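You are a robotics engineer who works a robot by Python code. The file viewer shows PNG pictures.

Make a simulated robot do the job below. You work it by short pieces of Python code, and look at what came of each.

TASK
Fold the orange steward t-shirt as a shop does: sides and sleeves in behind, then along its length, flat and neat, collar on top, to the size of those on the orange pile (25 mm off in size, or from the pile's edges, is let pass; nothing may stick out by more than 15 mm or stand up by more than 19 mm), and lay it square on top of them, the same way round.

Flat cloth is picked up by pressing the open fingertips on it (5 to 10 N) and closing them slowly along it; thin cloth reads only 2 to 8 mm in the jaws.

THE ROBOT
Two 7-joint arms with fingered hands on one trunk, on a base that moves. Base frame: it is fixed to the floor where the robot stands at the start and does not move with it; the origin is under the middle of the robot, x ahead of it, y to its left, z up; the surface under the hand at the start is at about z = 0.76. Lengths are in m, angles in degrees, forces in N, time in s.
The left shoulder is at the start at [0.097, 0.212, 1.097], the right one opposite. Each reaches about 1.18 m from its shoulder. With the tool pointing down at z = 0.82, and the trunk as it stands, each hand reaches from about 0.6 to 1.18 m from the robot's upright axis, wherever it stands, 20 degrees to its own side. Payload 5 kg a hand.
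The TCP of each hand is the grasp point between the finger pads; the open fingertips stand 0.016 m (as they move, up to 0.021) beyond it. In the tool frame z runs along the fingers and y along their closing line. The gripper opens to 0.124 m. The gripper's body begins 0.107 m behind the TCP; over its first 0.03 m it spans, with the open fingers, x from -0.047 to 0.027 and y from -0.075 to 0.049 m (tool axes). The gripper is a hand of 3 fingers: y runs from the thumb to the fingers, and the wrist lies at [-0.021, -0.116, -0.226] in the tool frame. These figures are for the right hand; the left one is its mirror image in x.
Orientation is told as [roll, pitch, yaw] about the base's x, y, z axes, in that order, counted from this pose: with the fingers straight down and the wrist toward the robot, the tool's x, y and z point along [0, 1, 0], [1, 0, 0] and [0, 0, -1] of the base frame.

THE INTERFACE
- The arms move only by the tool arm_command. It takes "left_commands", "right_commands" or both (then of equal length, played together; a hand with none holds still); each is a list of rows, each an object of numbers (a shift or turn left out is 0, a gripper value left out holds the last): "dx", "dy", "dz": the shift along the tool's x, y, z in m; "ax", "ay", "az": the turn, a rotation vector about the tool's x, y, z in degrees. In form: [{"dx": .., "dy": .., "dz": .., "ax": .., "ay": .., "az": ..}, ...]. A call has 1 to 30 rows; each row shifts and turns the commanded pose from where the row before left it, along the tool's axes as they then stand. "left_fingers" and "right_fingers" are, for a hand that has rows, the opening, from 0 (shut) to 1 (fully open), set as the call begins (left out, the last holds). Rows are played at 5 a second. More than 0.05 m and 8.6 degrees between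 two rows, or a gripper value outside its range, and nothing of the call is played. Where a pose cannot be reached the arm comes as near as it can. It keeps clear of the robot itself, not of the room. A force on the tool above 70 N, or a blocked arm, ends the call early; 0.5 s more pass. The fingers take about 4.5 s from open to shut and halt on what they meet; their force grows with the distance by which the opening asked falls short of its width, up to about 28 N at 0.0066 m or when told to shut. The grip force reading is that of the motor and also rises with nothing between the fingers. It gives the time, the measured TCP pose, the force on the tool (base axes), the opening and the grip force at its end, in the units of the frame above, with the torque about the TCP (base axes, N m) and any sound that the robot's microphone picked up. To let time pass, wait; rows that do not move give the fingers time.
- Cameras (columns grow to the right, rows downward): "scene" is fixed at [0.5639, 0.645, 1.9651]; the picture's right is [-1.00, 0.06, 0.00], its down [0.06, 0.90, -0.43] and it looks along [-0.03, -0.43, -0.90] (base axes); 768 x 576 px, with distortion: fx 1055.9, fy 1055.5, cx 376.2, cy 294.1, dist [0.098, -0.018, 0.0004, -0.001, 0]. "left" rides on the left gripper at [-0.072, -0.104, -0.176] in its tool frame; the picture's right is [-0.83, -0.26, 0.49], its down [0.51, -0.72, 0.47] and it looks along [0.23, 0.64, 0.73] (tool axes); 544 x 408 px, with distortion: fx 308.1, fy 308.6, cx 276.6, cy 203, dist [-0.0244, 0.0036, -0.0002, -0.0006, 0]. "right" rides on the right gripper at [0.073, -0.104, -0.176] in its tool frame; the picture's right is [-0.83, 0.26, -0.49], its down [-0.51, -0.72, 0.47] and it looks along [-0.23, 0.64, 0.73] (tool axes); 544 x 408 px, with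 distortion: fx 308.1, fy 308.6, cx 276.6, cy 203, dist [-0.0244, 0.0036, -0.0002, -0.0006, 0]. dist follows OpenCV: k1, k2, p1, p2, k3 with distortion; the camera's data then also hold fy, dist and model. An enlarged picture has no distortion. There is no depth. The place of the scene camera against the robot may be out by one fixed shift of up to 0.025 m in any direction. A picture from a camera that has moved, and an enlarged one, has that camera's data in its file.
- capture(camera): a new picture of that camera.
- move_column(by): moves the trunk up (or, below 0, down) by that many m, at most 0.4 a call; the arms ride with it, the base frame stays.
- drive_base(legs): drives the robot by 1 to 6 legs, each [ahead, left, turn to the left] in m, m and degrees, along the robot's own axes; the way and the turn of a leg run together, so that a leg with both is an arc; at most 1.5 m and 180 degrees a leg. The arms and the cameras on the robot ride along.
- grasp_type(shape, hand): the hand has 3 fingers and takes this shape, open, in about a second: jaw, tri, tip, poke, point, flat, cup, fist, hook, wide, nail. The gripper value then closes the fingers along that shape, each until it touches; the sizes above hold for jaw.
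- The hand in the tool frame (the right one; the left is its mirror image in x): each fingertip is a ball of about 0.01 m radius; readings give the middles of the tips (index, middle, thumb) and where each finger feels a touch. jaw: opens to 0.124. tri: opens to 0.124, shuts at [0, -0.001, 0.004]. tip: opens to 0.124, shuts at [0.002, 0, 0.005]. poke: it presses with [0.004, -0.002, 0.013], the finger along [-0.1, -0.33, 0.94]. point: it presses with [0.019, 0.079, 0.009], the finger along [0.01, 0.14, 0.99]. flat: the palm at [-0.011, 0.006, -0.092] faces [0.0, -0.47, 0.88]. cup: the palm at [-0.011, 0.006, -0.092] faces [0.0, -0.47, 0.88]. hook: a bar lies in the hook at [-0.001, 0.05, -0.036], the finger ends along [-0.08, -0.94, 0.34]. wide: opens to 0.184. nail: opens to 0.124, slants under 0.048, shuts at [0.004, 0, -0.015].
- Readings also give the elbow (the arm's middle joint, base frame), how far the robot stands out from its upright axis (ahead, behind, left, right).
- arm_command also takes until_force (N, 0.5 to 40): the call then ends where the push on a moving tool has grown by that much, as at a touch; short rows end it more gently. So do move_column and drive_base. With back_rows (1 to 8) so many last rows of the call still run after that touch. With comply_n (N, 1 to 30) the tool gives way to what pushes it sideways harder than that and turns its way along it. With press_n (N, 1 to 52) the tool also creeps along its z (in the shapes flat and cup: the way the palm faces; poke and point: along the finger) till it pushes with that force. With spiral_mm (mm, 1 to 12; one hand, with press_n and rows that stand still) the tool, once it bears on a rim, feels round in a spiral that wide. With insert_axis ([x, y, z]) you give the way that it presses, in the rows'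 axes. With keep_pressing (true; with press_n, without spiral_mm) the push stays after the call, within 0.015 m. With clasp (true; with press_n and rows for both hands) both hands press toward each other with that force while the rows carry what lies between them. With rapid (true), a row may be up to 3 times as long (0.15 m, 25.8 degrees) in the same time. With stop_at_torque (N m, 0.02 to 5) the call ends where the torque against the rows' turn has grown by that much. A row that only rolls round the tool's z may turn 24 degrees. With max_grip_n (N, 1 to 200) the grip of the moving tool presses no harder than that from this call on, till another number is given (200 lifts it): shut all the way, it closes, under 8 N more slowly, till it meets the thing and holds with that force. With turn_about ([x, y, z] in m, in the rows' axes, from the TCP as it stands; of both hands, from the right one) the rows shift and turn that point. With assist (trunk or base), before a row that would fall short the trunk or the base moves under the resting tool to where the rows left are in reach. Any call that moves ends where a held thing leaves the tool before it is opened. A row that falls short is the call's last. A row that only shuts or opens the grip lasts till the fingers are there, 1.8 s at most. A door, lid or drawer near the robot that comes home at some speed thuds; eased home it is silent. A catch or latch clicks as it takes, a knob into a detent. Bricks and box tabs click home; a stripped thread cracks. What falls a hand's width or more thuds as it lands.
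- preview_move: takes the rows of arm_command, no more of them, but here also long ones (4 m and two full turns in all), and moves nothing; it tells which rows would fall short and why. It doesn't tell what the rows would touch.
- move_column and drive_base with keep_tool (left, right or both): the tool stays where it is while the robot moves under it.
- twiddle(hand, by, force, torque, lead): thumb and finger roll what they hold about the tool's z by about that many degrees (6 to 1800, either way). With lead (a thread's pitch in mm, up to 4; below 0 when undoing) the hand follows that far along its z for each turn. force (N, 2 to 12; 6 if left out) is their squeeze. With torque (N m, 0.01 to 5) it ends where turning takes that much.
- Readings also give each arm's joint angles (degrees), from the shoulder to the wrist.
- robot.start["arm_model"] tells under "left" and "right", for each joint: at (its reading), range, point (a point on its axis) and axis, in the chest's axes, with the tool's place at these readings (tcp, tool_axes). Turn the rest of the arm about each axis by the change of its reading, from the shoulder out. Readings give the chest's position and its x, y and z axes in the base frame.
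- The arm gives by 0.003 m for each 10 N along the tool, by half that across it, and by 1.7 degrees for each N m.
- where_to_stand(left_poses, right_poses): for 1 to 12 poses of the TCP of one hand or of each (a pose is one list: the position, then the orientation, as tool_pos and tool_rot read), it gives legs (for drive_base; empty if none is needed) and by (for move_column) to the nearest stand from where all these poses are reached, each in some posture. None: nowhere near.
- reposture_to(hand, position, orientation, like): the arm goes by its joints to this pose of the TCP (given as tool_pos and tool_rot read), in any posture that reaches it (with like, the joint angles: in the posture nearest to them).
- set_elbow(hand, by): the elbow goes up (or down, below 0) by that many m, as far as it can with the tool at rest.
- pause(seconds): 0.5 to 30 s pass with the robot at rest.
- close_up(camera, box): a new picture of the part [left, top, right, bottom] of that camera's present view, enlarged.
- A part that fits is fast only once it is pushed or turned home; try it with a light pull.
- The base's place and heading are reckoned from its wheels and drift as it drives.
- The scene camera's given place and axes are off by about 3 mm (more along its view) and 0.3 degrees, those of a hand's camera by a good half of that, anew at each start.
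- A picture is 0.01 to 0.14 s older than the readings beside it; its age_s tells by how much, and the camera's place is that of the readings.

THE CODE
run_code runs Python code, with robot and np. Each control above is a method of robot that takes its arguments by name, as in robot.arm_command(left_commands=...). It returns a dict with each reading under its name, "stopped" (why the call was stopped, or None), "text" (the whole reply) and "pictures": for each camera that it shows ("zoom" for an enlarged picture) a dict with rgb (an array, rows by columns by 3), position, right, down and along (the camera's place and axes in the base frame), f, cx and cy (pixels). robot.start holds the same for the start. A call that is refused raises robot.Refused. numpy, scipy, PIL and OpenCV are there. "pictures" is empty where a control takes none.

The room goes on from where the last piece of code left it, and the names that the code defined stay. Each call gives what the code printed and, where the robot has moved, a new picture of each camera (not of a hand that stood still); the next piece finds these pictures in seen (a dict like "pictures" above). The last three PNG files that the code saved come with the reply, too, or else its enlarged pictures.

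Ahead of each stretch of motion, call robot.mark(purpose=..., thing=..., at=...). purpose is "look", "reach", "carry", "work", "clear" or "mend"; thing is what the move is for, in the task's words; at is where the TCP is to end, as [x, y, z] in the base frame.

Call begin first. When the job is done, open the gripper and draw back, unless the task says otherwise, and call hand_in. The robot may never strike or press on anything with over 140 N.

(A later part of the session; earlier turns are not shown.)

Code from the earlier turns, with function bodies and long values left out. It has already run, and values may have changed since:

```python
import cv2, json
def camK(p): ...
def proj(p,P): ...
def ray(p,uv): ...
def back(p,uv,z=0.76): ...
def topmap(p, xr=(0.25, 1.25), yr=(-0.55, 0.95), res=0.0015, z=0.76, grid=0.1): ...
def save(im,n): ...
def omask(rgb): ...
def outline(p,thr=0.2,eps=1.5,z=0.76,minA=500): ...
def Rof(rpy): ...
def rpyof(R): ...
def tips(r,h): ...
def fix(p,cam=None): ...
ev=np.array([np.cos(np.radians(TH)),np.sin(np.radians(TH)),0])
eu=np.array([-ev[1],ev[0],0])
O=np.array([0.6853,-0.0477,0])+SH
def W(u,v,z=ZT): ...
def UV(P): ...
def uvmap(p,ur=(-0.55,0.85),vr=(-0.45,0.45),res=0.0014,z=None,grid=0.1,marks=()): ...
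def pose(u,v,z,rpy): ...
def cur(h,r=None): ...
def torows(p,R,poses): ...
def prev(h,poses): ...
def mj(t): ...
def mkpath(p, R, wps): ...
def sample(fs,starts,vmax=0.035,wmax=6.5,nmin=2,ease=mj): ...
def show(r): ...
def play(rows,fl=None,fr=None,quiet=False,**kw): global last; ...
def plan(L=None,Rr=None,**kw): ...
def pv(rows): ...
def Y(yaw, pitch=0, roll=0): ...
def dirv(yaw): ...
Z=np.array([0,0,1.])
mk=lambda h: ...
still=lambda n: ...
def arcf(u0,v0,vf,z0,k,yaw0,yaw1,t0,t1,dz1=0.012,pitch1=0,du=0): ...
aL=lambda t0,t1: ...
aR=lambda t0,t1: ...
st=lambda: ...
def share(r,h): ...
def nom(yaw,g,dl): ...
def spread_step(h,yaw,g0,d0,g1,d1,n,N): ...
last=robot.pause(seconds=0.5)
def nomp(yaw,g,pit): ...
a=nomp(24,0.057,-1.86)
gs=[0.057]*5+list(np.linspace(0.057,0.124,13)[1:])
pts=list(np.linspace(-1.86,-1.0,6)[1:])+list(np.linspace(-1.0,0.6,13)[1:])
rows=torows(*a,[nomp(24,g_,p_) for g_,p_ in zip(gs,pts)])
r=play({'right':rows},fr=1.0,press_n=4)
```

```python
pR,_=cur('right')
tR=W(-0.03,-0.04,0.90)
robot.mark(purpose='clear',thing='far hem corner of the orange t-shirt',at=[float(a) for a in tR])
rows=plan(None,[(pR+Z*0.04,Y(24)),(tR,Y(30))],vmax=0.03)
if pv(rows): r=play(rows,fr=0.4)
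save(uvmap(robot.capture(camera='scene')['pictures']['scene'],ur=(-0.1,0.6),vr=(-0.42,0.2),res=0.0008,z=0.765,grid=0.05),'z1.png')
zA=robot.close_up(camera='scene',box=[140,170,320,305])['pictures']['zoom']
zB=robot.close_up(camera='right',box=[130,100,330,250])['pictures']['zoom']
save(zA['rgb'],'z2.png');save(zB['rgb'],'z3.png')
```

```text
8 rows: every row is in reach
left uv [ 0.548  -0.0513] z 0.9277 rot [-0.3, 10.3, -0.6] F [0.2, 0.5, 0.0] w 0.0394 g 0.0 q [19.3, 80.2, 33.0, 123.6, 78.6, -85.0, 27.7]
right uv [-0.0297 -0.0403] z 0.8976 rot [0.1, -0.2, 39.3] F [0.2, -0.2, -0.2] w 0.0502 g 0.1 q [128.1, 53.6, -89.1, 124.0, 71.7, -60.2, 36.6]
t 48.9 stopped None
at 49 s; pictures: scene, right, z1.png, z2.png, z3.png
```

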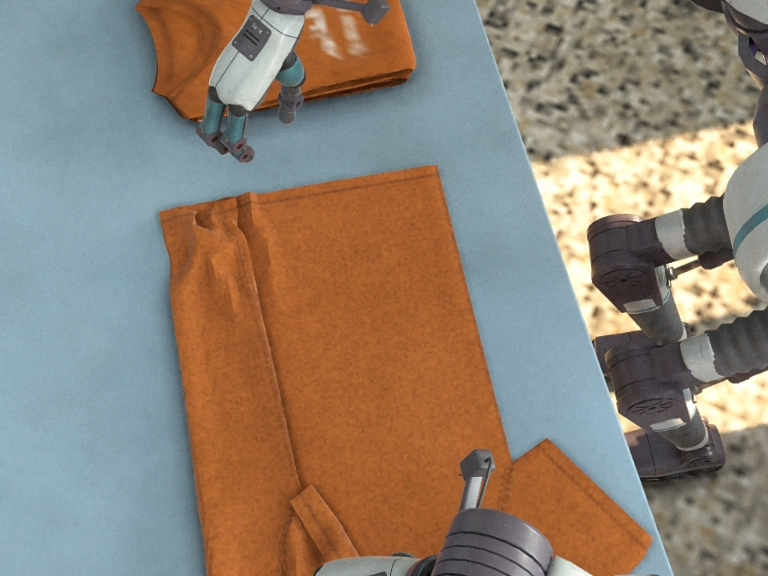

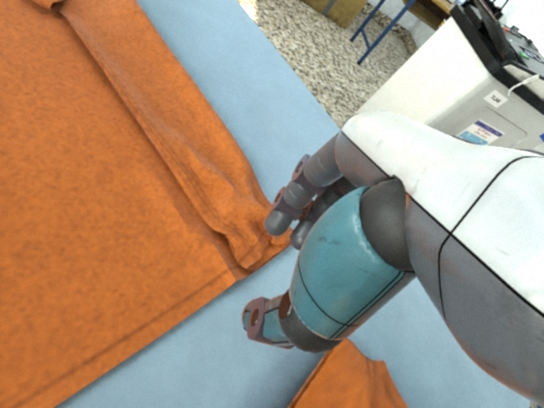

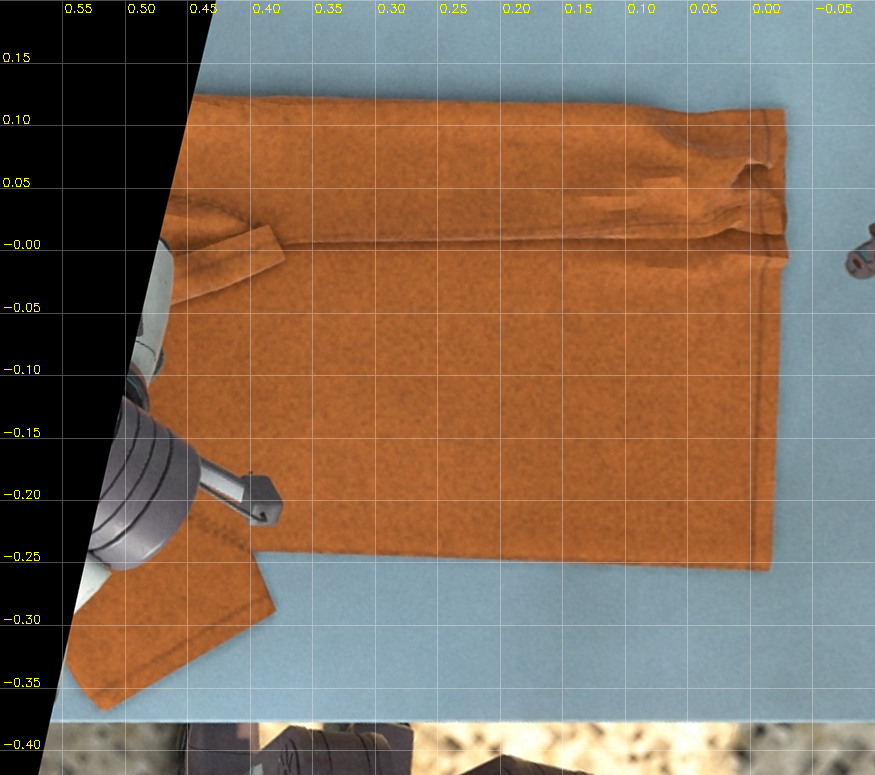

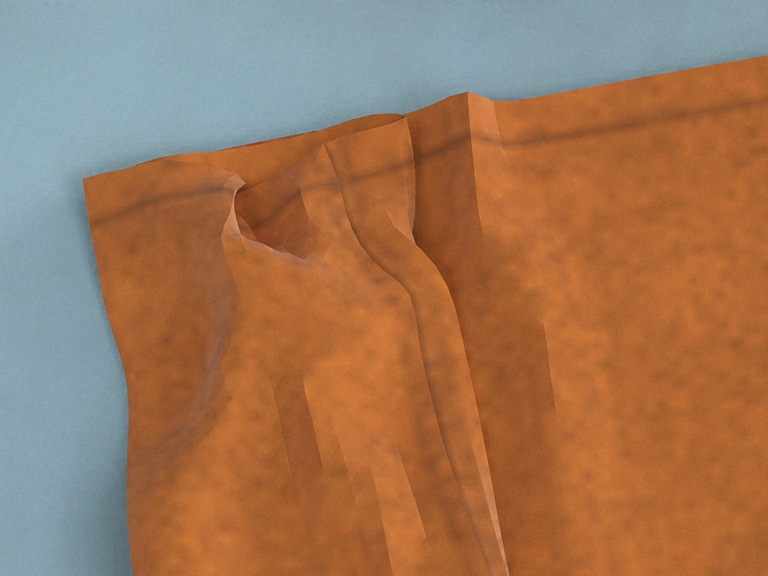

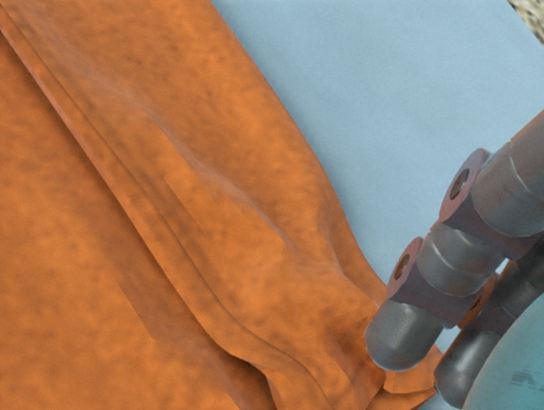

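```python
def zoom_on(cam,ur,vr,z=0.77,pad=4):
    p=fix(robot.capture(camera=cam)['pictures'][cam]); H,Wd=p['rgb'].shape[:2]
    q=proj(p,np.array([W(u,v,z) for u in np.linspace(*ur,5) for v in np.linspace(*vr,5)]))
    q=q[q[:,0]>-5000]
    l,t=np.clip(q.min(0)-pad,0,[Wd-20,H-20]); r_,b=np.clip(q.max(0)+pad,20,[Wd,H])
    return robot.close_up(camera=cam,box=[int(l),int(t),int(r_),int(b)])['pictures']['zoom']
def warp(p,ur,vr,res,z,off=(0,0)):
    p=fix(p); vs=np.arange(vr[1],vr[0],-res); us=np.arange(ur[1],ur[0],-res)
    V,U=np.meshgrid(vs+off[1],us+off[0],indexing='ij')
    uv=proj(p,O+U[...,None]*eu+V[...,None]*ev+np.array([0,0,z])).astype(np.float32)
    g=p['rgb'].astype(np.float32); ok=((g[...,0]-g[...,2])/(g[...,0]+g[...,2]+1)>0.25).astype(np.float32)
    g=np.log(g[...,0]+g[...,1]+10)
    return cv2.remap(g,uv[...,0],uv[...,1],cv2.INTER_LINEAR),cv2.remap(ok,uv[...,0],uv[...,1],cv2.INTER_LINEAR)
def bp(g,m,s1=1.2,s2=5):
    G=lambda a,s:cv2.GaussianBlur(a,(0,0),s)
    return (G(g*m,s1)/(G(m,s1)+1e-4)-G(g*m,s2)/(G(m,s2)+1e-4))*m
def calib(pa,pb,ur,vr,z,res=0.001):
    a,ma=warp(pa,ur,vr,res,z); a=bp(a,ma); k=20
    b,mb=warp(pb,(ur[0]-k*res,ur[1]+k*res),(vr[0]-k*res,vr[1]+k*res),res,z); b=bp(b,mb)
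    c=cv2.matchTemplate(b,a,cv2.TM_CCOEFF_NORMED); i,j=np.unravel_index(c.argmax(),c.shape)
    di=dj=0
    if 0<i<c.shape[0]-1 and 0<j<c.shape[1]-1:
        di=0.5*(c[i-1,j]-c[i+1,j])/(c[i-1,j]-2*c[i,j]+c[i+1,j]); dj=0.5*(c[i,j-1]-c[i,j+1])/(c[i,j-1]-2*c[i,j]+c[i,j+1])
    return (-(j+dj-k)*res,-(i+di-k)*res),c.max()
def hmap(pa,pb,ur,vr,off=(0,0),zr=(0.755,0.805),res=0.001,win=6,zref=0.763,hmax=0.035,minc=0.35):
    zs=np.arange(zr[0],zr[1],0.001); C=[]
    G=lambda a:cv2.GaussianBlur(a,(0,0),win)
    for z in zs:
        a,ma=warp(pa,ur,vr,res,z); b,mb=warp(pb,ur,vr,res,z,off); a=bp(a,ma); b=bp(b,mb)
        a=np.tanh(a/0.02); b=np.tanh(b/0.02)
        C.append(G(a*b)/np.sqrt(G(a*a)*G(b*b)+1e-6)*(G(ma*mb)>0.6))
    C=np.array(C); H=zs[C.argmax(0)]-zref; c=C.max(0)
    im=cv2.applyColorMap(np.clip((H+0.005)/(hmax+0.005)*255,0,255).astype(np.uint8),cv2.COLORMAP_TURBO)[...,::-1].copy(); im[c<minc]=0
    sc=max(1,int(900/im.shape[1])); sc=min(sc,3); im=cv2.resize(im,None,fx=sc,fy=sc,interpolation=cv2.INTER_NEAREST)
    st_=int(0.02/res)
    for i in range(st_//2,H.shape[0],st_):
        for j in range(st_//2,H.shape[1],st_):
            if c[i,j]>minc: cv2.putText(im,'%d'%round(H[i,j]*1000),(j*sc-6,i*sc+4),0,0.38,(255,255,255) if H[i,j]<0.002 else (0,0,0),1)
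    for u in np.arange(np.ceil(ur[0]/0.05)*0.05,ur[1],0.05): cv2.putText(im,'|%.2f'%u,(int((ur[1]-u)/res*sc),10),0,0.35,(255,0,255),1)
    for v in np.arange(np.ceil(vr[0]/0.05)*0.05,vr[1],0.05): cv2.putText(im,'_%.2f'%v,(0,int((vr[1]-v)/res*sc)),0,0.35,(255,0,255),1)
    return im,H,c
ur,vr=(-0.04,0.26),(-0.12,0.14)
pa=zoom_on('scene',ur,vr); pb=zoom_on('right',ur,vr)
off,c=calib(pa,pb,(0.04,0.14),(-0.10,-0.03),0.763); print(off,c)
im,H,c=hmap(pa,pb,ur,vr,off); save(im,'z1.png')
```

```text
(np.float64(0.003797084257006645), np.float64(0.0001072215884923935)) 0.9145634
at 49 s; pictures: z1.png
```

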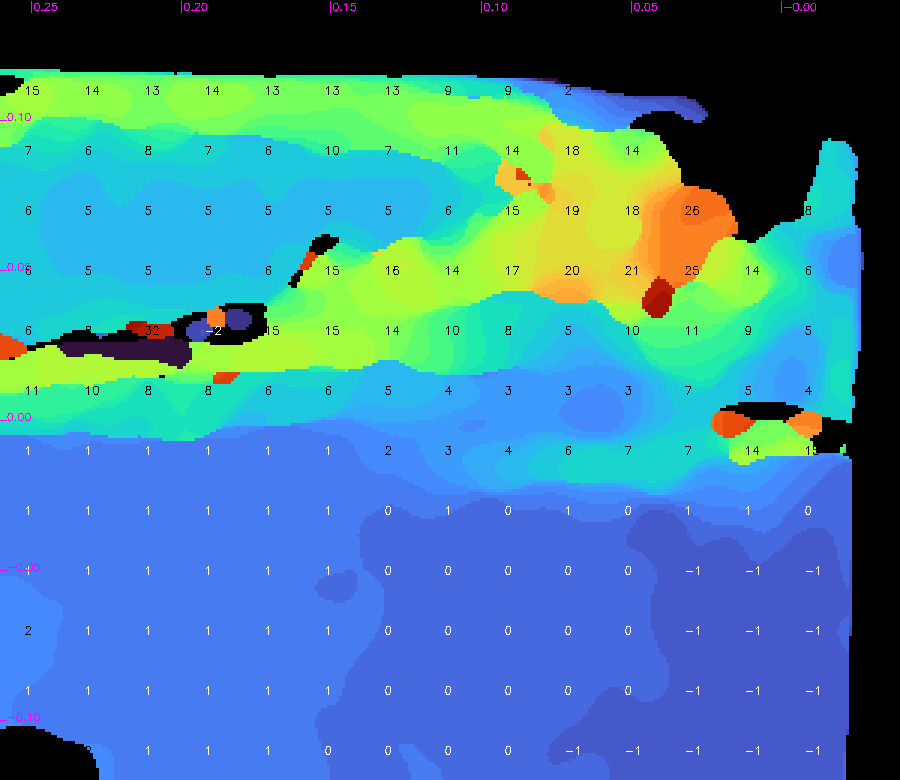

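```python
ur,vr=(0.25,0.62),(-0.15,0.14)
pa=zoom_on('left',ur,vr); pb=zoom_on('scene',ur,vr); pc=zoom_on('right',ur,vr)
off,c=calib(pb,pa,(0.27,0.35),(-0.09,-0.03),0.763); print(off,c)
im,H,c=hmap(pb,pa,ur,vr,off); save(im,'z1.png')
save(uvmap(pa,ur=ur,vr=vr,res=0.0005,z=0.775,grid=0.05),'z2.png')
save(robot.capture(camera='left')['pictures']['left']['rgb'],'z3.png')
```

```text
(np.float64(0.0001604049801826477), np.float64(0.005674749374389648)) 0.47483343
at 49 s; pictures: z1.png, z2.png, z3.png
```

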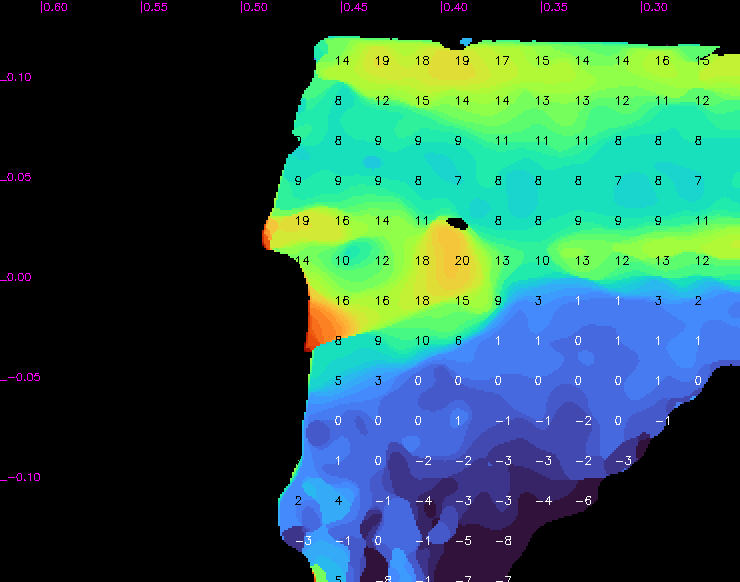

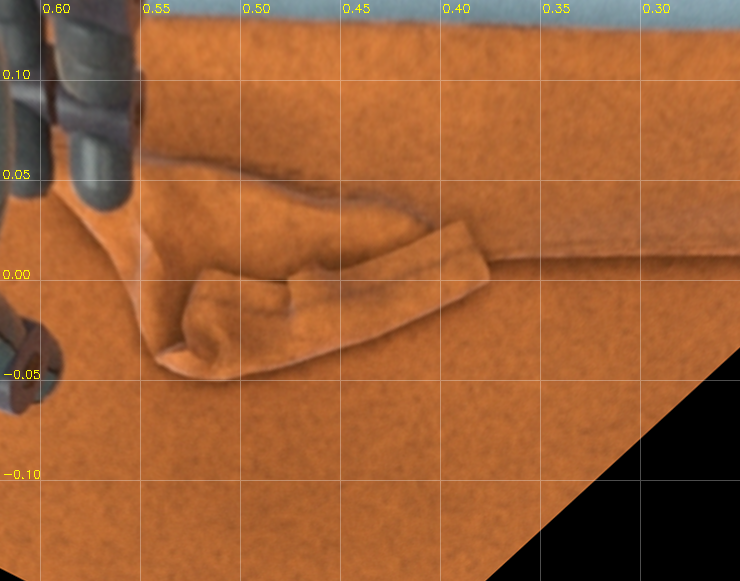

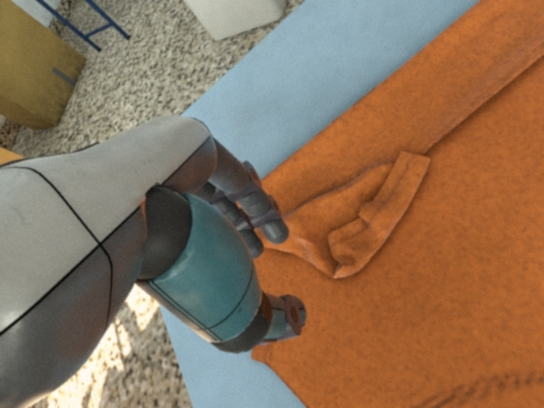

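```python
def nom2(yaw,g,dl):
    # dl: thumb bottom above finger bottom (m), allowing for the thumb tip drawing back when wide open
    Dd=g+0.02; own=np.interp(g,[0.04,0.124],[0.0010,0.0028])
    R=Y(yaw,-np.degrees(np.arcsin((dl-own)/Dd)))
    return -R@np.array([0,Dd/2,0.005]),R
A=W(0.028,0.100,0); yaw=8; g0=0.040
o,R=nom2(yaw,g0,0.0025)
robot.mark(purpose='mend',thing='tent at the far hem corner of the orange t-shirt',at=[float(a) for a in A+o+Z*0.778])
rows=plan(None,[(A+o+Z*0.83,R),(A+o+Z*0.779,R)],vmax=0.025)
if pv(rows):
    r=play(rows,fr=g0/0.124,quiet=True)
    r=play({'right':still(5)},press_n=6)
    print(share(r,'right'))
    save(robot.close_up(camera='scene',box=[130,160,310,295])['pictures']['zoom']['rgb'],'z2.png')
```

```text
12 rows: every row is in reach
left uv [ 0.5479 -0.0518] z 0.928 rot [-0.3, 10.3, -0.6] F [0.2, 0.2, 0.0] w 0.0394 g 0.0 q [19.3, 80.2, 32.9, 123.6, 78.6, -85.0, 27.7]
right uv [0.023  0.0706] z 0.7792 rot [-0.1, 1.7, 17.3] F [0.0, -0.5, 6.1] w 0.0411 g 0.0 q [120.4, 36.7, -94.4, 108.1, 52.4, -65.4, 62.9]
t 53.3 stopped None
(np.float64(0.5188808618073824), np.float64(6.1))
at 53 s; pictures: scene, right, z2.png
```

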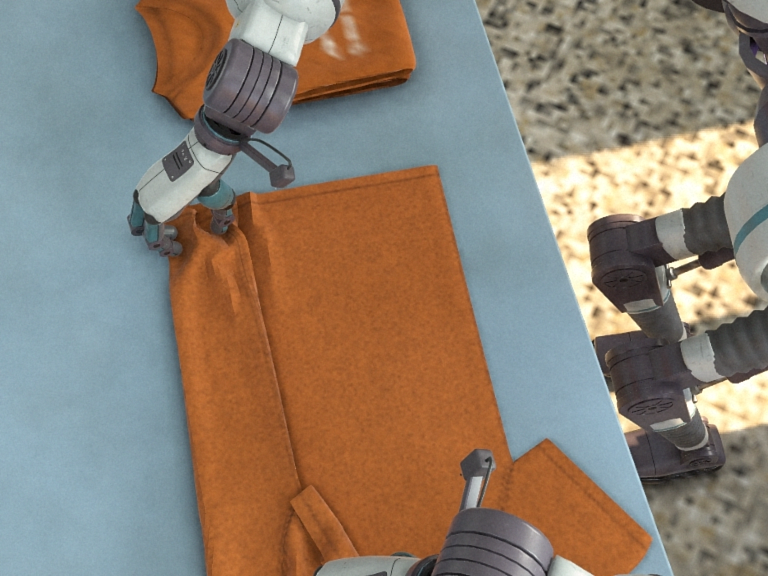

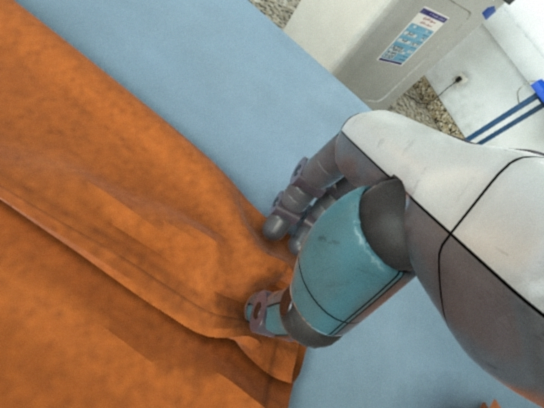

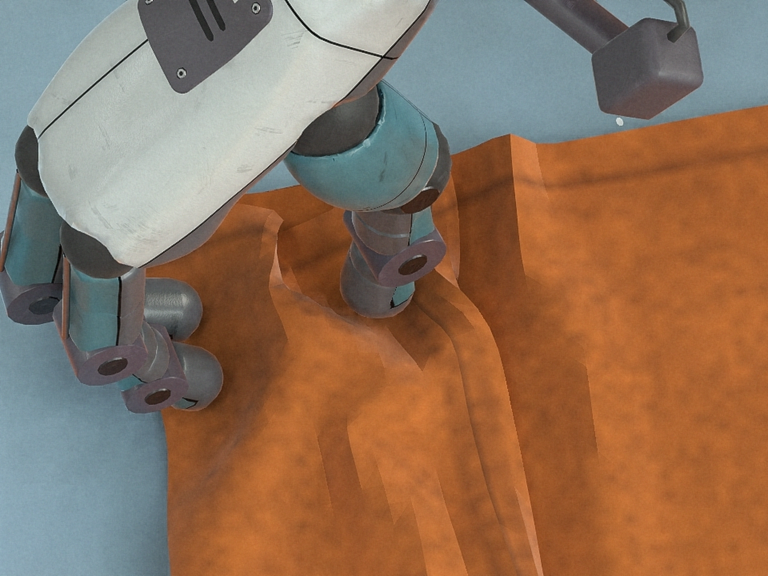

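```python
n=16
gs=np.linspace(g0,0.124,n+1); ds=np.interp(gs,[0.04,0.07,0.124],[0.0025,0.0015,0.001])
ps=[nom2(yaw,a_,b_) for a_,b_ in zip(gs,ds)]
r=play({'right':torows(*ps[0],ps[1:])},fr=1.0,press_n=6)
print(share(r,'right'))
save(robot.close_up(camera='scene',box=[130,160,310,295])['pictures']['zoom']['rgb'],'z2.png')
pR,RR=cur('right')
tR=pR+Z*0.10-eu*0.04-ev*0.03
robot.mark(purpose='clear',thing='far hem corner of the orange t-shirt',at=[float(a) for a in tR])
rows=plan(None,[(pR+Z*0.04,Y(10)),(tR,Y(25))],vmax=0.03)
r=play(rows)
ur,vr=(-0.04,0.26),(-0.12,0.14)
pa=zoom_on('scene',ur,vr); pb=zoom_on('right',ur,vr)
off,c=calib(pa,pb,(0.04,0.14),(-0.10,-0.04),0.763); print(off,c)
im,H,c=hmap(pa,pb,ur,vr,off); save(im,'z1.png')
save(uvmap(robot.capture(camera='scene')['pictures']['scene'],ur=(-0.1,0.6),vr=(-0.42,0.2),res=0.0008,z=0.765,grid=0.05),'z3.png')
```

```text
left uv [ 0.5479 -0.0515] z 0.9279 rot [-0.3, 10.3, -0.6] F [0.3, 0.2, -0.1] w 0.0394 g 0.1 q [19.3, 80.2, 32.9, 123.6, 78.6, -85.0, 27.7]
right uv [0.017  0.0292] z 0.7765 rot [0.0, -0.1, 17.2] F [0.8, -0.2, 5.1] w 0.1139 g 0.1 q [118.9, 40.4, -94.0, 115.6, 47.7, -67.2, 67.1]
t 57.1 stopped None
(np.float64(0.9417307482625386), np.float64(5.1))
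left uv [ 0.5479 -0.0513] z 0.9278 rot [-0.3, 10.3, -0.6] F [0.3, 0.1, 0.2] w 0.0394 g 0.1 q [19.3, 80.2, 33.0, 123.6, 78.6, -85.0, 27.7]
right uv [-0.0226 -0.0025] z 0.8741 rot [-0.5, -0.4, 34.4] F [0.1, 0.0, -0.1] w 0.1175 g 0.1 q [126.3, 49.6, -90.3, 119.8, 66.0, -60.7, 42.1]
t 59.0 stopped None
(np.float64(0.0030278490148484705), np.float64(0.0019798453096300365)) 0.80748975
at 60 s; pictures: scene, right, z2.png, z1.png, z3.png
```

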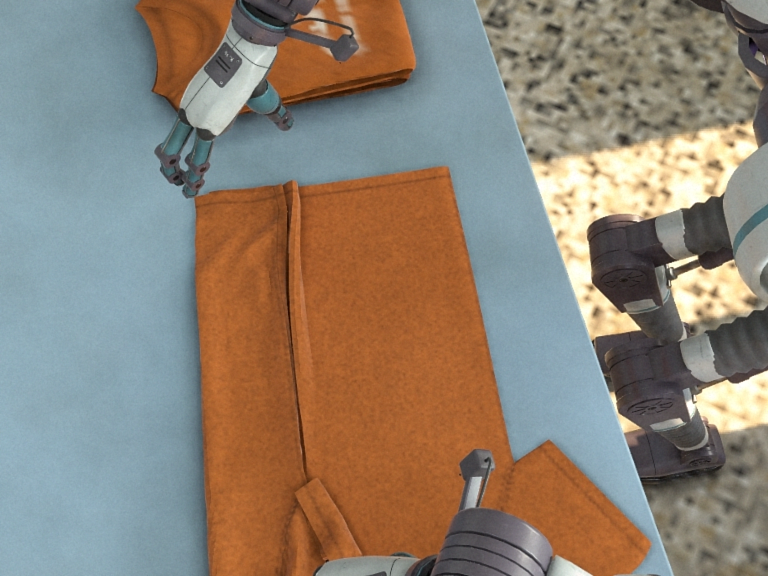

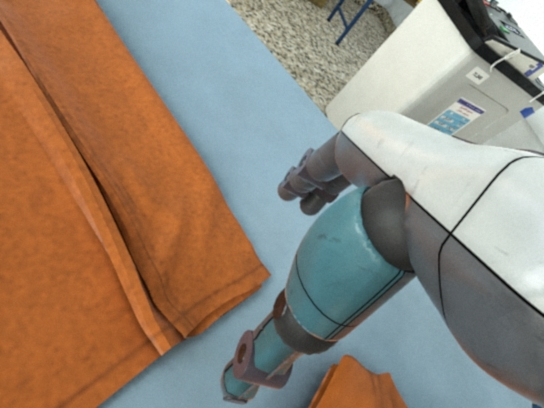

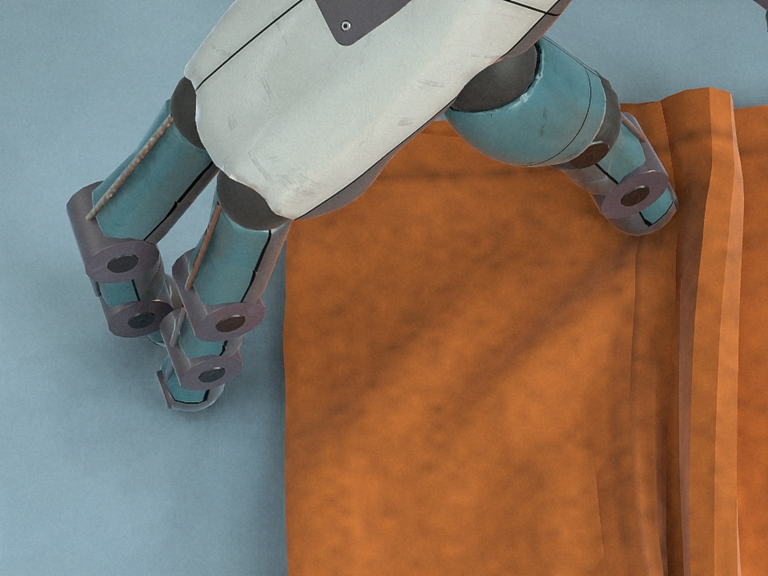

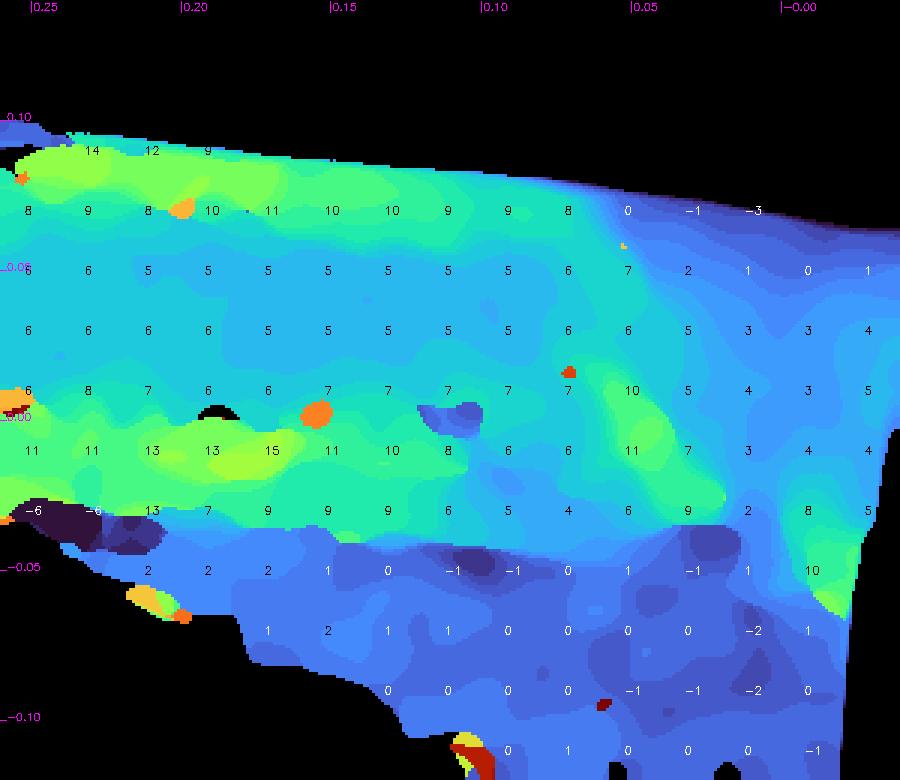

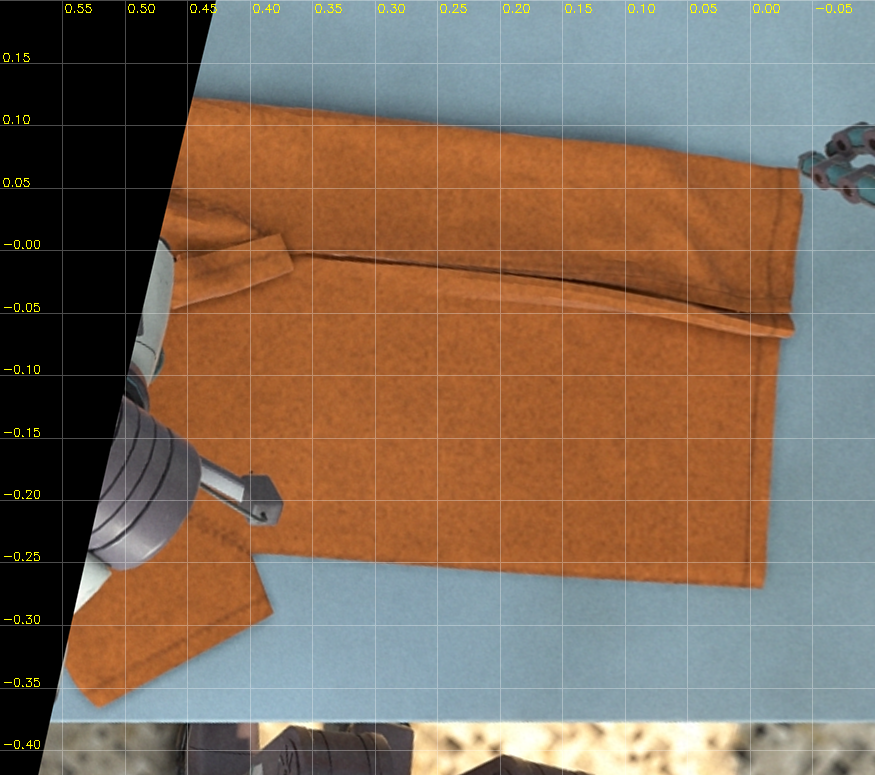

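```python
c0=W(0.07,0.025,0); c1=W(0.075,0.025+0.047,0)
robot.mark(purpose='mend',thing='ridge in the back of the orange t-shirt',at=[float(a) for a in c1+Z*0.778])
Ra=Y(83,1.0); Rb=Y(90,1.0)
rows=plan(None,[(c0+Z*0.83,Y(75,1.0)),(c0+Z*0.7795,Ra)],vmax=0.025)
if pv(rows):
    r=play(rows,quiet=True)
    r=play({'right':still(3)},press_n=5); print(share(r,'right'))
    f=mkpath(c0,Ra,[(c1,Rb)])
    rows=sample({'right':f},{'right':(c0,Ra)},vmax=0.012)
    r=play(rows,press_n=5); print(share(r,'right'))
save(uvmap(robot.capture(camera='scene')['pictures']['scene'],ur=(-0.1,0.6),vr=(-0.42,0.2),res=0.0008,z=0.765,grid=0.05),'z3.png')
```

```text
16 rows: every row is in reach
left uv [ 0.5477 -0.0517] z 0.9279 rot [-0.3, 10.3, -0.6] F [0.3, 0.5, -0.1] w 0.0394 g 0.0 q [19.2, 80.2, 32.9, 123.6, 78.5, -85.0, 27.7]
right uv [0.0703 0.0254] z 0.7791 rot [0.0, -1.3, 92.4] F [0.3, -0.5, 4.3] w 0.1141 g 0.1 q [114.9, 35.6, -86.7, 97.1, 103.6, -56.1, -38.3]
t 65.3 stopped None
(np.float64(0.34833283890285927), np.float64(4.3))
left uv [ 0.5478 -0.052 ] z 0.9282 rot [-0.3, 10.3, -0.6] F [0.1, 0.3, -0.2] w 0.0394 g 0.1 q [19.2, 80.2, 32.9, 123.6, 78.5, -85.0, 27.7]
right uv [0.0756 0.071 ] z 0.7796 rot [0.3, -1.3, 99.5] F [-1.7, -0.3, 4.4] w 0.1129 g 0.1 q [113.9, 29.6, -83.7, 85.4, 108.9, -63.4, -51.2]
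t 67.1 stopped None
(np.float64(0.4589574973404064), np.float64(4.4))
at 67 s; pictures: scene, right, z3.png
```

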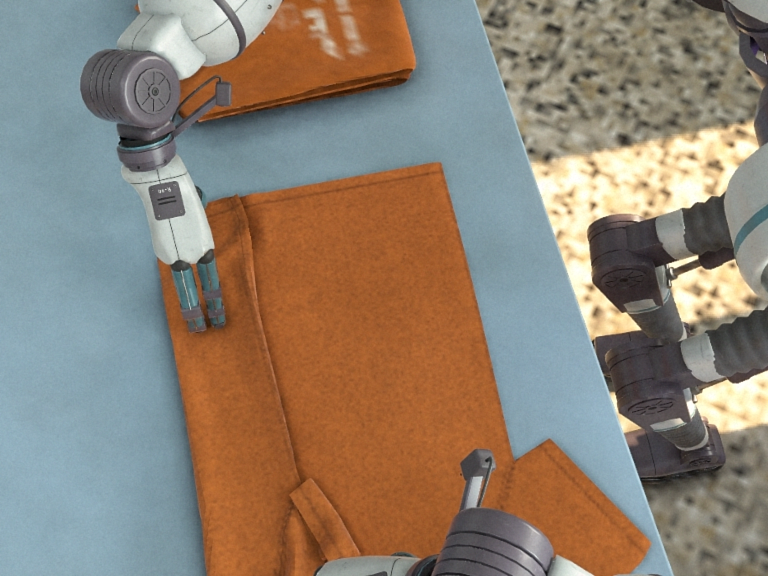

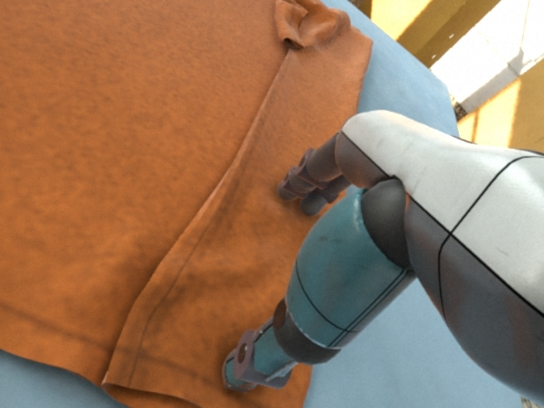

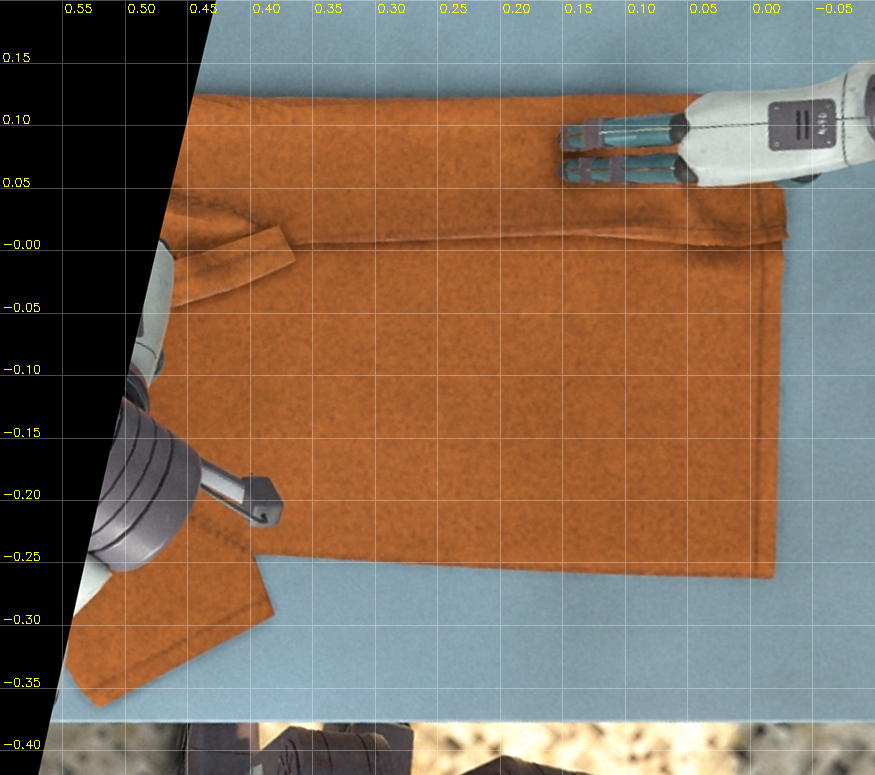

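```python
zR=robot.close_up(camera='right',box=[240,0,400,120])['pictures']['zoom']
save(zR['rgb'],'z1.png')
ur,vr=(0.3,0.72),(-0.15,0.15)
pa=zoom_on('left',ur,vr); pc=zoom_on('right',ur,vr)
save(uvmap(pc,ur=ur,vr=vr,res=0.0005,z=0.768,grid=0.05),'z2.png')
off,c=calib(pc,pa,(0.40,0.50),(-0.14,-0.08),0.763); print(off,c)
im,H,c=hmap(pc,pa,ur,vr,off); save(im,'z3.png')
```

```text
(np.float64(-0.011921350374817848), np.float64(0.009045981612056494)) 0.14558469
at 70 s; pictures: z1.png, z2.png, z3.png
```

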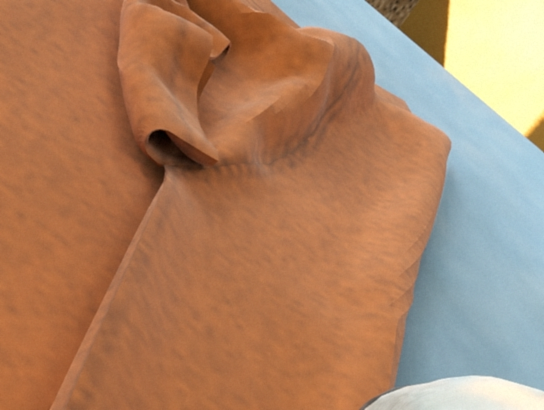

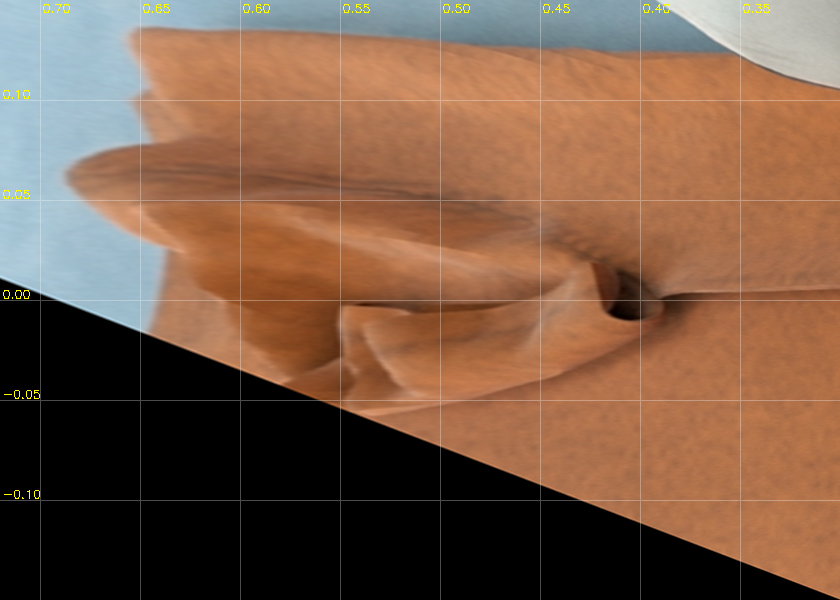

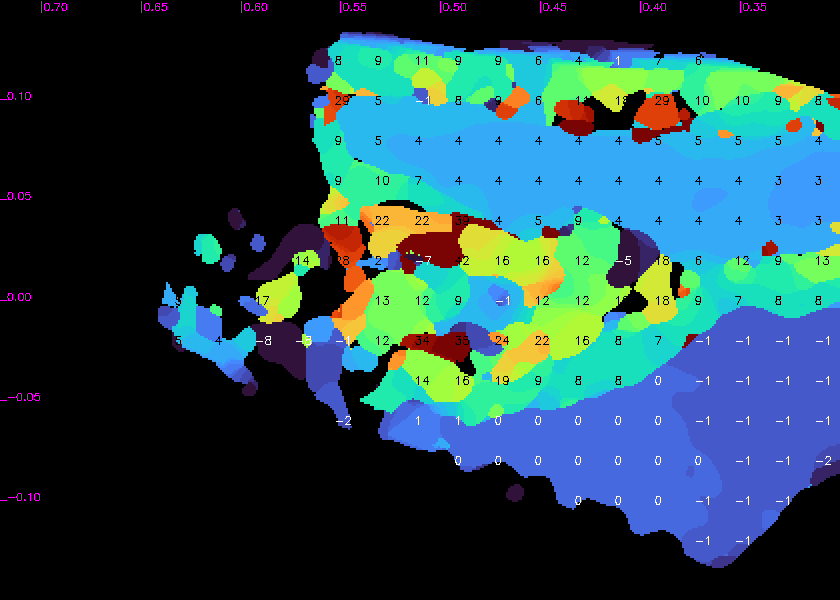

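```python
def level(h,yaw,lean,ft,dl=0.0):
    # lean about the closing line (deg); pitch so that thumb bottom is dl above the lowest finger
    best=None
    for pit in np.arange(-15,15,0.05):
        R=Y(yaw,pit,lean); z=(np.array(ft)@R.T)[:,2]
        e=abs(z[2]-z[:2].min()-dl)
        if best is None or e<best[0]: best=(e,R,-z.min()+0.01,pit)
    return best[1],best[2]
ftR=last['right_fingertips']; print(ftR)
RR,hR=level('right',90,20,ftR); print('right top leans to',UV(O-RR[:,2])[0],hR)
ftL=[[-0.008,0.035,0.005],[0.0148,0.035,0.005],[0,-0.036,0.004]]
RL,hL=level('left',-82,10,ftL); print('left top leans to',UV(O-RL[:,2])[0],hL)
cR=W(0.50,0.088,0); cL=W(0.472,0.022,0)
print(UV(cR+np.array(ftR)@RR.T),UV(cL+np.array(ftL)@RL.T))
pR,R_=cur('right'); pL,_=cur('left')
rows=plan([(W(0.50,-0.02,0.90),Y(-60,0,6)),(cL+Z*0.845,RL),(cL+Z*(0.769+hL+0.008),RL)],
          [(pR+Z*0.05+eu*0.02,R_),(W(0.38,0.095,0.85),RR),(cR+Z*0.825,RR),(cR+Z*(0.763+hR+0.004),RR)],vmax=0.04)
pv(rows)
```

```text
[[0.0091, 0.0711, 0.0041], [-0.015, 0.0712, 0.0049], [0.0013, -0.0674, 0.0034]]
right top leans to [-0.0475  0.342 ] 0.01615677069679753
left top leans to [ 0.0082 -0.1765] 0.01514932203278412
[[0.571  0.078 ]
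 [0.5716 0.1004]
 [0.4328 0.0856]] [[0.4362 0.02  ]
 [0.4394 0.0422]
 [0.5076 0.0177]]
24 rows: right hand would fall short: row 18, 19, 20, 23 (row 18: joint 2 at its end (1 is at the shoulder); short by 0.005 m and 0.0 degrees; the last pose is in reach with the trunk moved by -0.1 m; with assist the robot looks for a place from which the rows are in reach)
at 72 s; pictures: scene
```

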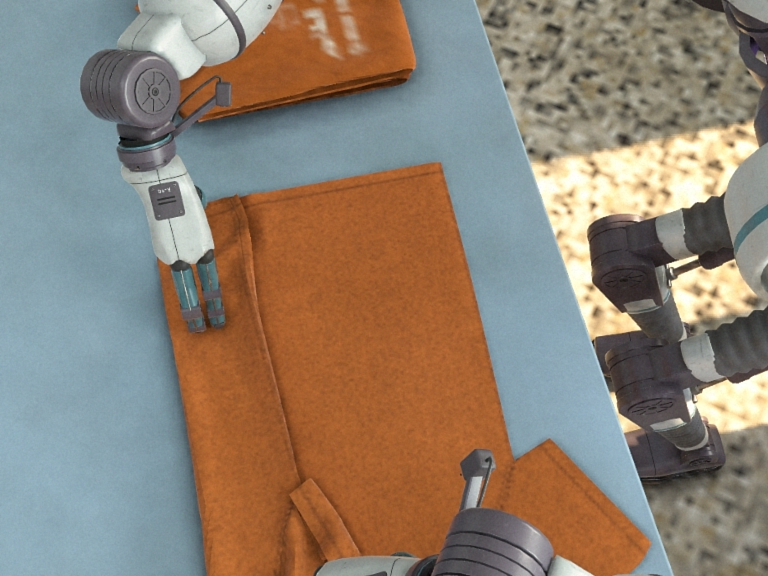

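```python
RR,hR=level('right',90,5,ftR); RL,hL=level('left',-82,15,ftL)
cR=W(0.495,0.092,0)
rows=plan([(W(0.50,-0.02,0.90),Y(-60,0,8)),(cL+Z*0.845,RL),(cL+Z*(0.769+hL+0.008),RL)],
          [(pR+Z*0.05+eu*0.02,R_),(W(0.38,0.095,0.85),RR),(cR+Z*0.825,RR),(cR+Z*(0.763+hR+0.004),RR)],vmax=0.04)
if pv(rows):
    robot.mark(purpose='mend',thing='pleated far sleeve of the orange t-shirt',at=[float(a) for a in cL+Z*0.787])
    r=play(rows,fl=0.052/0.124)
    r=play({'right':still(4)},press_n=10,keep_pressing=True); print(share(r,'right'))
    save(robot.close_up(camera='left',box=[130,130,450,370])['pictures']['zoom']['rgb'],'z1.png')
```

```text
25 rows: every row is in reach
left uv [0.4715 0.0226] z 0.7922 rot [15.0, -2.4, -72.8] F [0.7, 0.3, -0.5] w 0.05 g 0.1 q [-0.2, 101.1, 18.3, 110.7, 125.4, -36.8, -73.1]
right uv [0.4953 0.094 ] z 0.7802 rot [4.8, -1.3, 99.4] F [0.4, -0.7, 3.8] w 0.1176 g 0.0 q [115.5, -18.9, -85.3, 42.5, 107.2, -62.1, -44.5]
t 79.1 stopped None
left uv [0.4718 0.0223] z 0.7925 rot [15.0, -2.4, -72.8] F [0.6, 0.4, -0.4] w 0.05 g 0.1 q [-0.1, 101.0, 18.3, 110.7, 125.3, -36.8, -73.0]
right uv [0.495  0.0937] z 0.7789 rot [4.7, -1.5, 99.5] F [0.4, -0.8, 8.6] w 0.1153 g 0.1 q [115.3, -18.8, -85.2, 42.7, 107.0, -61.9, -44.7]
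t 80.4 stopped None
(np.float64(0.2979937949126537), np.float64(8.6))
at 81 s; pictures: scene, right, left, z1.png
```

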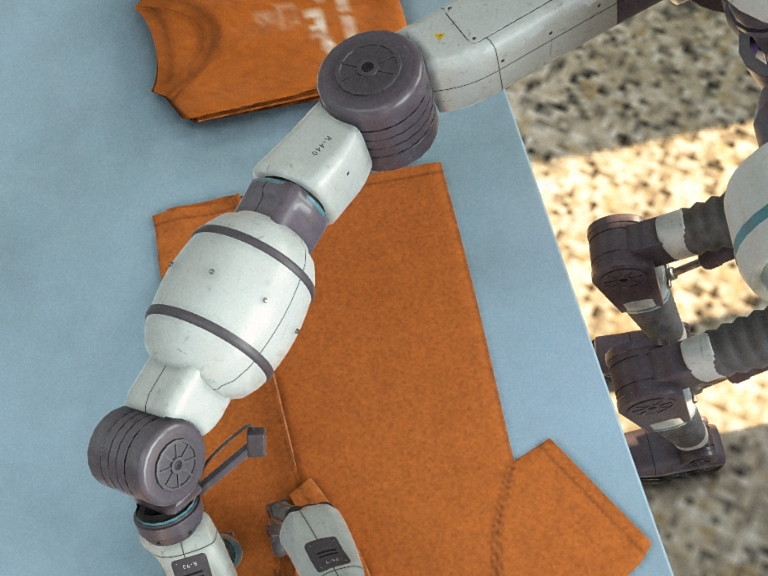

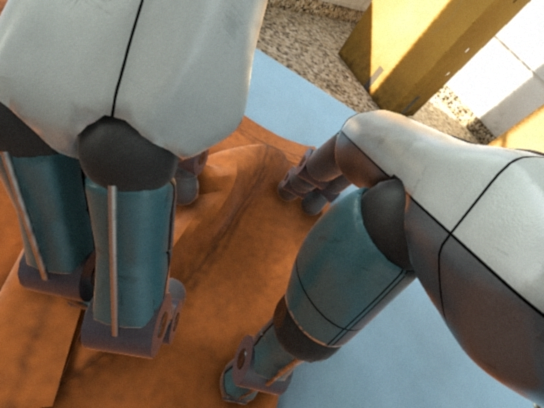

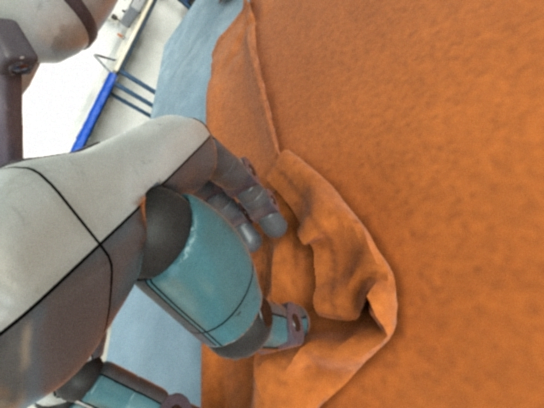

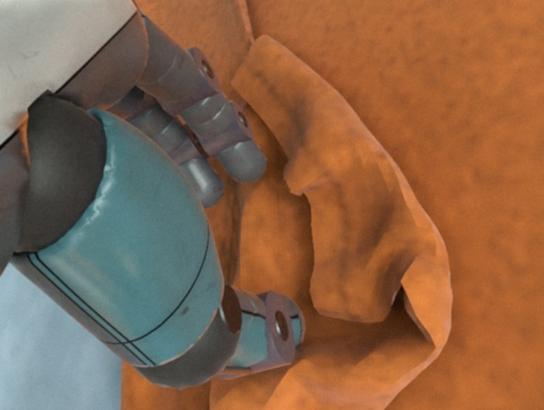

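```python
r=play({'left':still(7)},press_n=2.5); print(share(r,'left'))
sd=dirv(8)*-1
pL,RL_=cur('left')
rows=torows(pL,RL_,[(pL+sd*0.007*(i+1),RL_) for i in range(10)])
r=play({'left':rows},press_n=2.0); print(share(r,'left'))
save(robot.close_up(camera='left',box=[130,130,490,400])['pictures']['zoom']['rgb'],'z1.png')
```

```text
left uv [0.4722 0.0239] z 0.7859 rot [15.0, -2.4, -72.8] F [0.1, 0.3, 0.6] w 0.05 g 0.0 q [-1.7, 101.5, 18.8, 110.3, 126.1, -36.0, -74.1]
right uv [0.4949 0.0938] z 0.7794 rot [4.6, -1.6, 99.3] F [0.3, -0.5, 9.9] w 0.1134 g 0.0 q [115.3, -18.7, -85.1, 42.9, 107.0, -61.7, -44.6]
t 84.5 stopped None
(np.float64(-0.7239102135219049), np.float64(0.6))
left uv [ 0.4625 -0.0417] z 0.7824 rot [15.7, -2.1, -72.9] F [7.7, 3.2, 8.3] w 0.052 g 0.1 q [9.5, 83.1, 17.7, 120.2, 103.0, -49.2, -59.1]
right uv [0.4953 0.0923] z 0.7795 rot [4.8, -1.6, 99.5] F [-3.7, -1.9, 10.4] w 0.1124 g 0.1 q [115.2, -18.7, -85.2, 42.9, 107.1, -61.9, -44.6]
t 87.1 stopped None
(np.float64(0.5234423049255841), np.float64(8.3))
at 87 s; pictures: scene, left, z1.png
```

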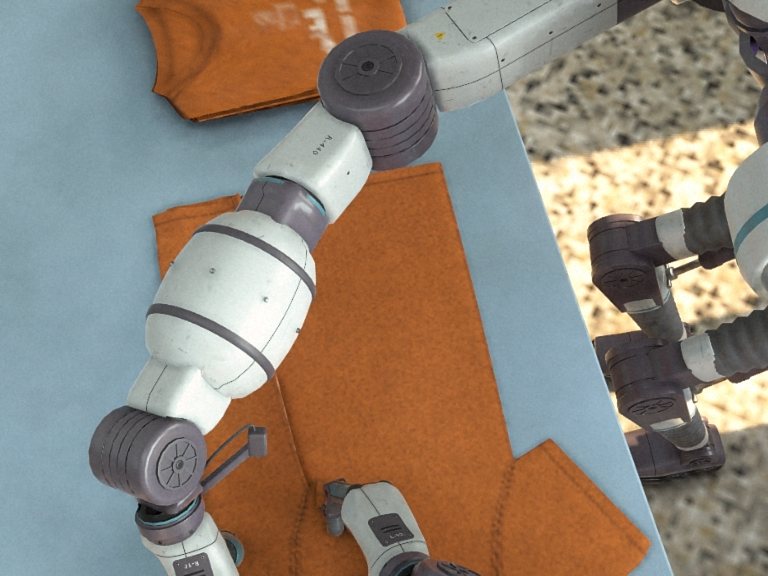

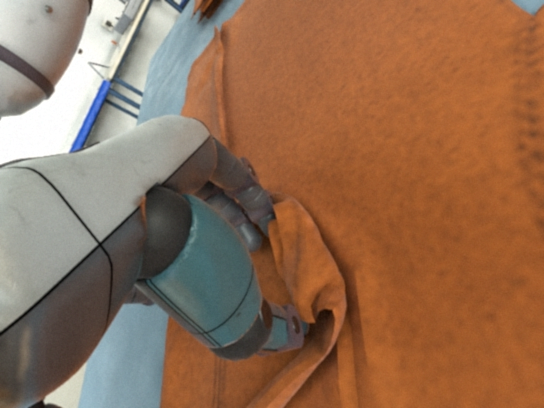

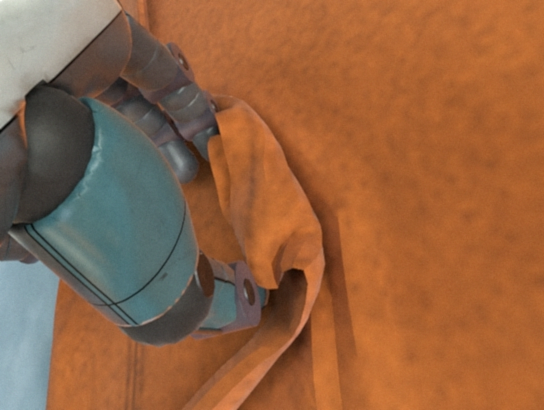

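```python
pL,RL_=cur('left')
rows=torows(pL,RL_,[(pL+Z*0.005,RL_)]+[(pL+Z*0.005+sd*0.008*(i+1),RL_) for i in range(5)])
r=play({'left':rows}); print(share(r,'left'))
save(robot.close_up(camera='left',box=[130,130,490,400])['pictures']['zoom']['rgb'],'z1.png')
```

```text
left uv [ 0.4566 -0.0831] z 0.7842 rot [15.2, -2.2, -72.8] F [0.4, 0.7, 1.7] w 0.0517 g 0.0 q [5.3, 74.5, 26.1, 125.8, 97.0, -56.9, -55.3]
right uv [0.4953 0.0928] z 0.7784 rot [4.7, -1.4, 99.6] F [-1.0, -1.2, 10.3] w 0.1108 g 0.1 q [115.3, -18.9, -85.2, 42.5, 107.0, -62.0, -44.8]
t 92.0 stopped None
(np.float64(0.14548970356143615), np.float64(1.7))
at 92 s; pictures: scene, left, z1.png
```

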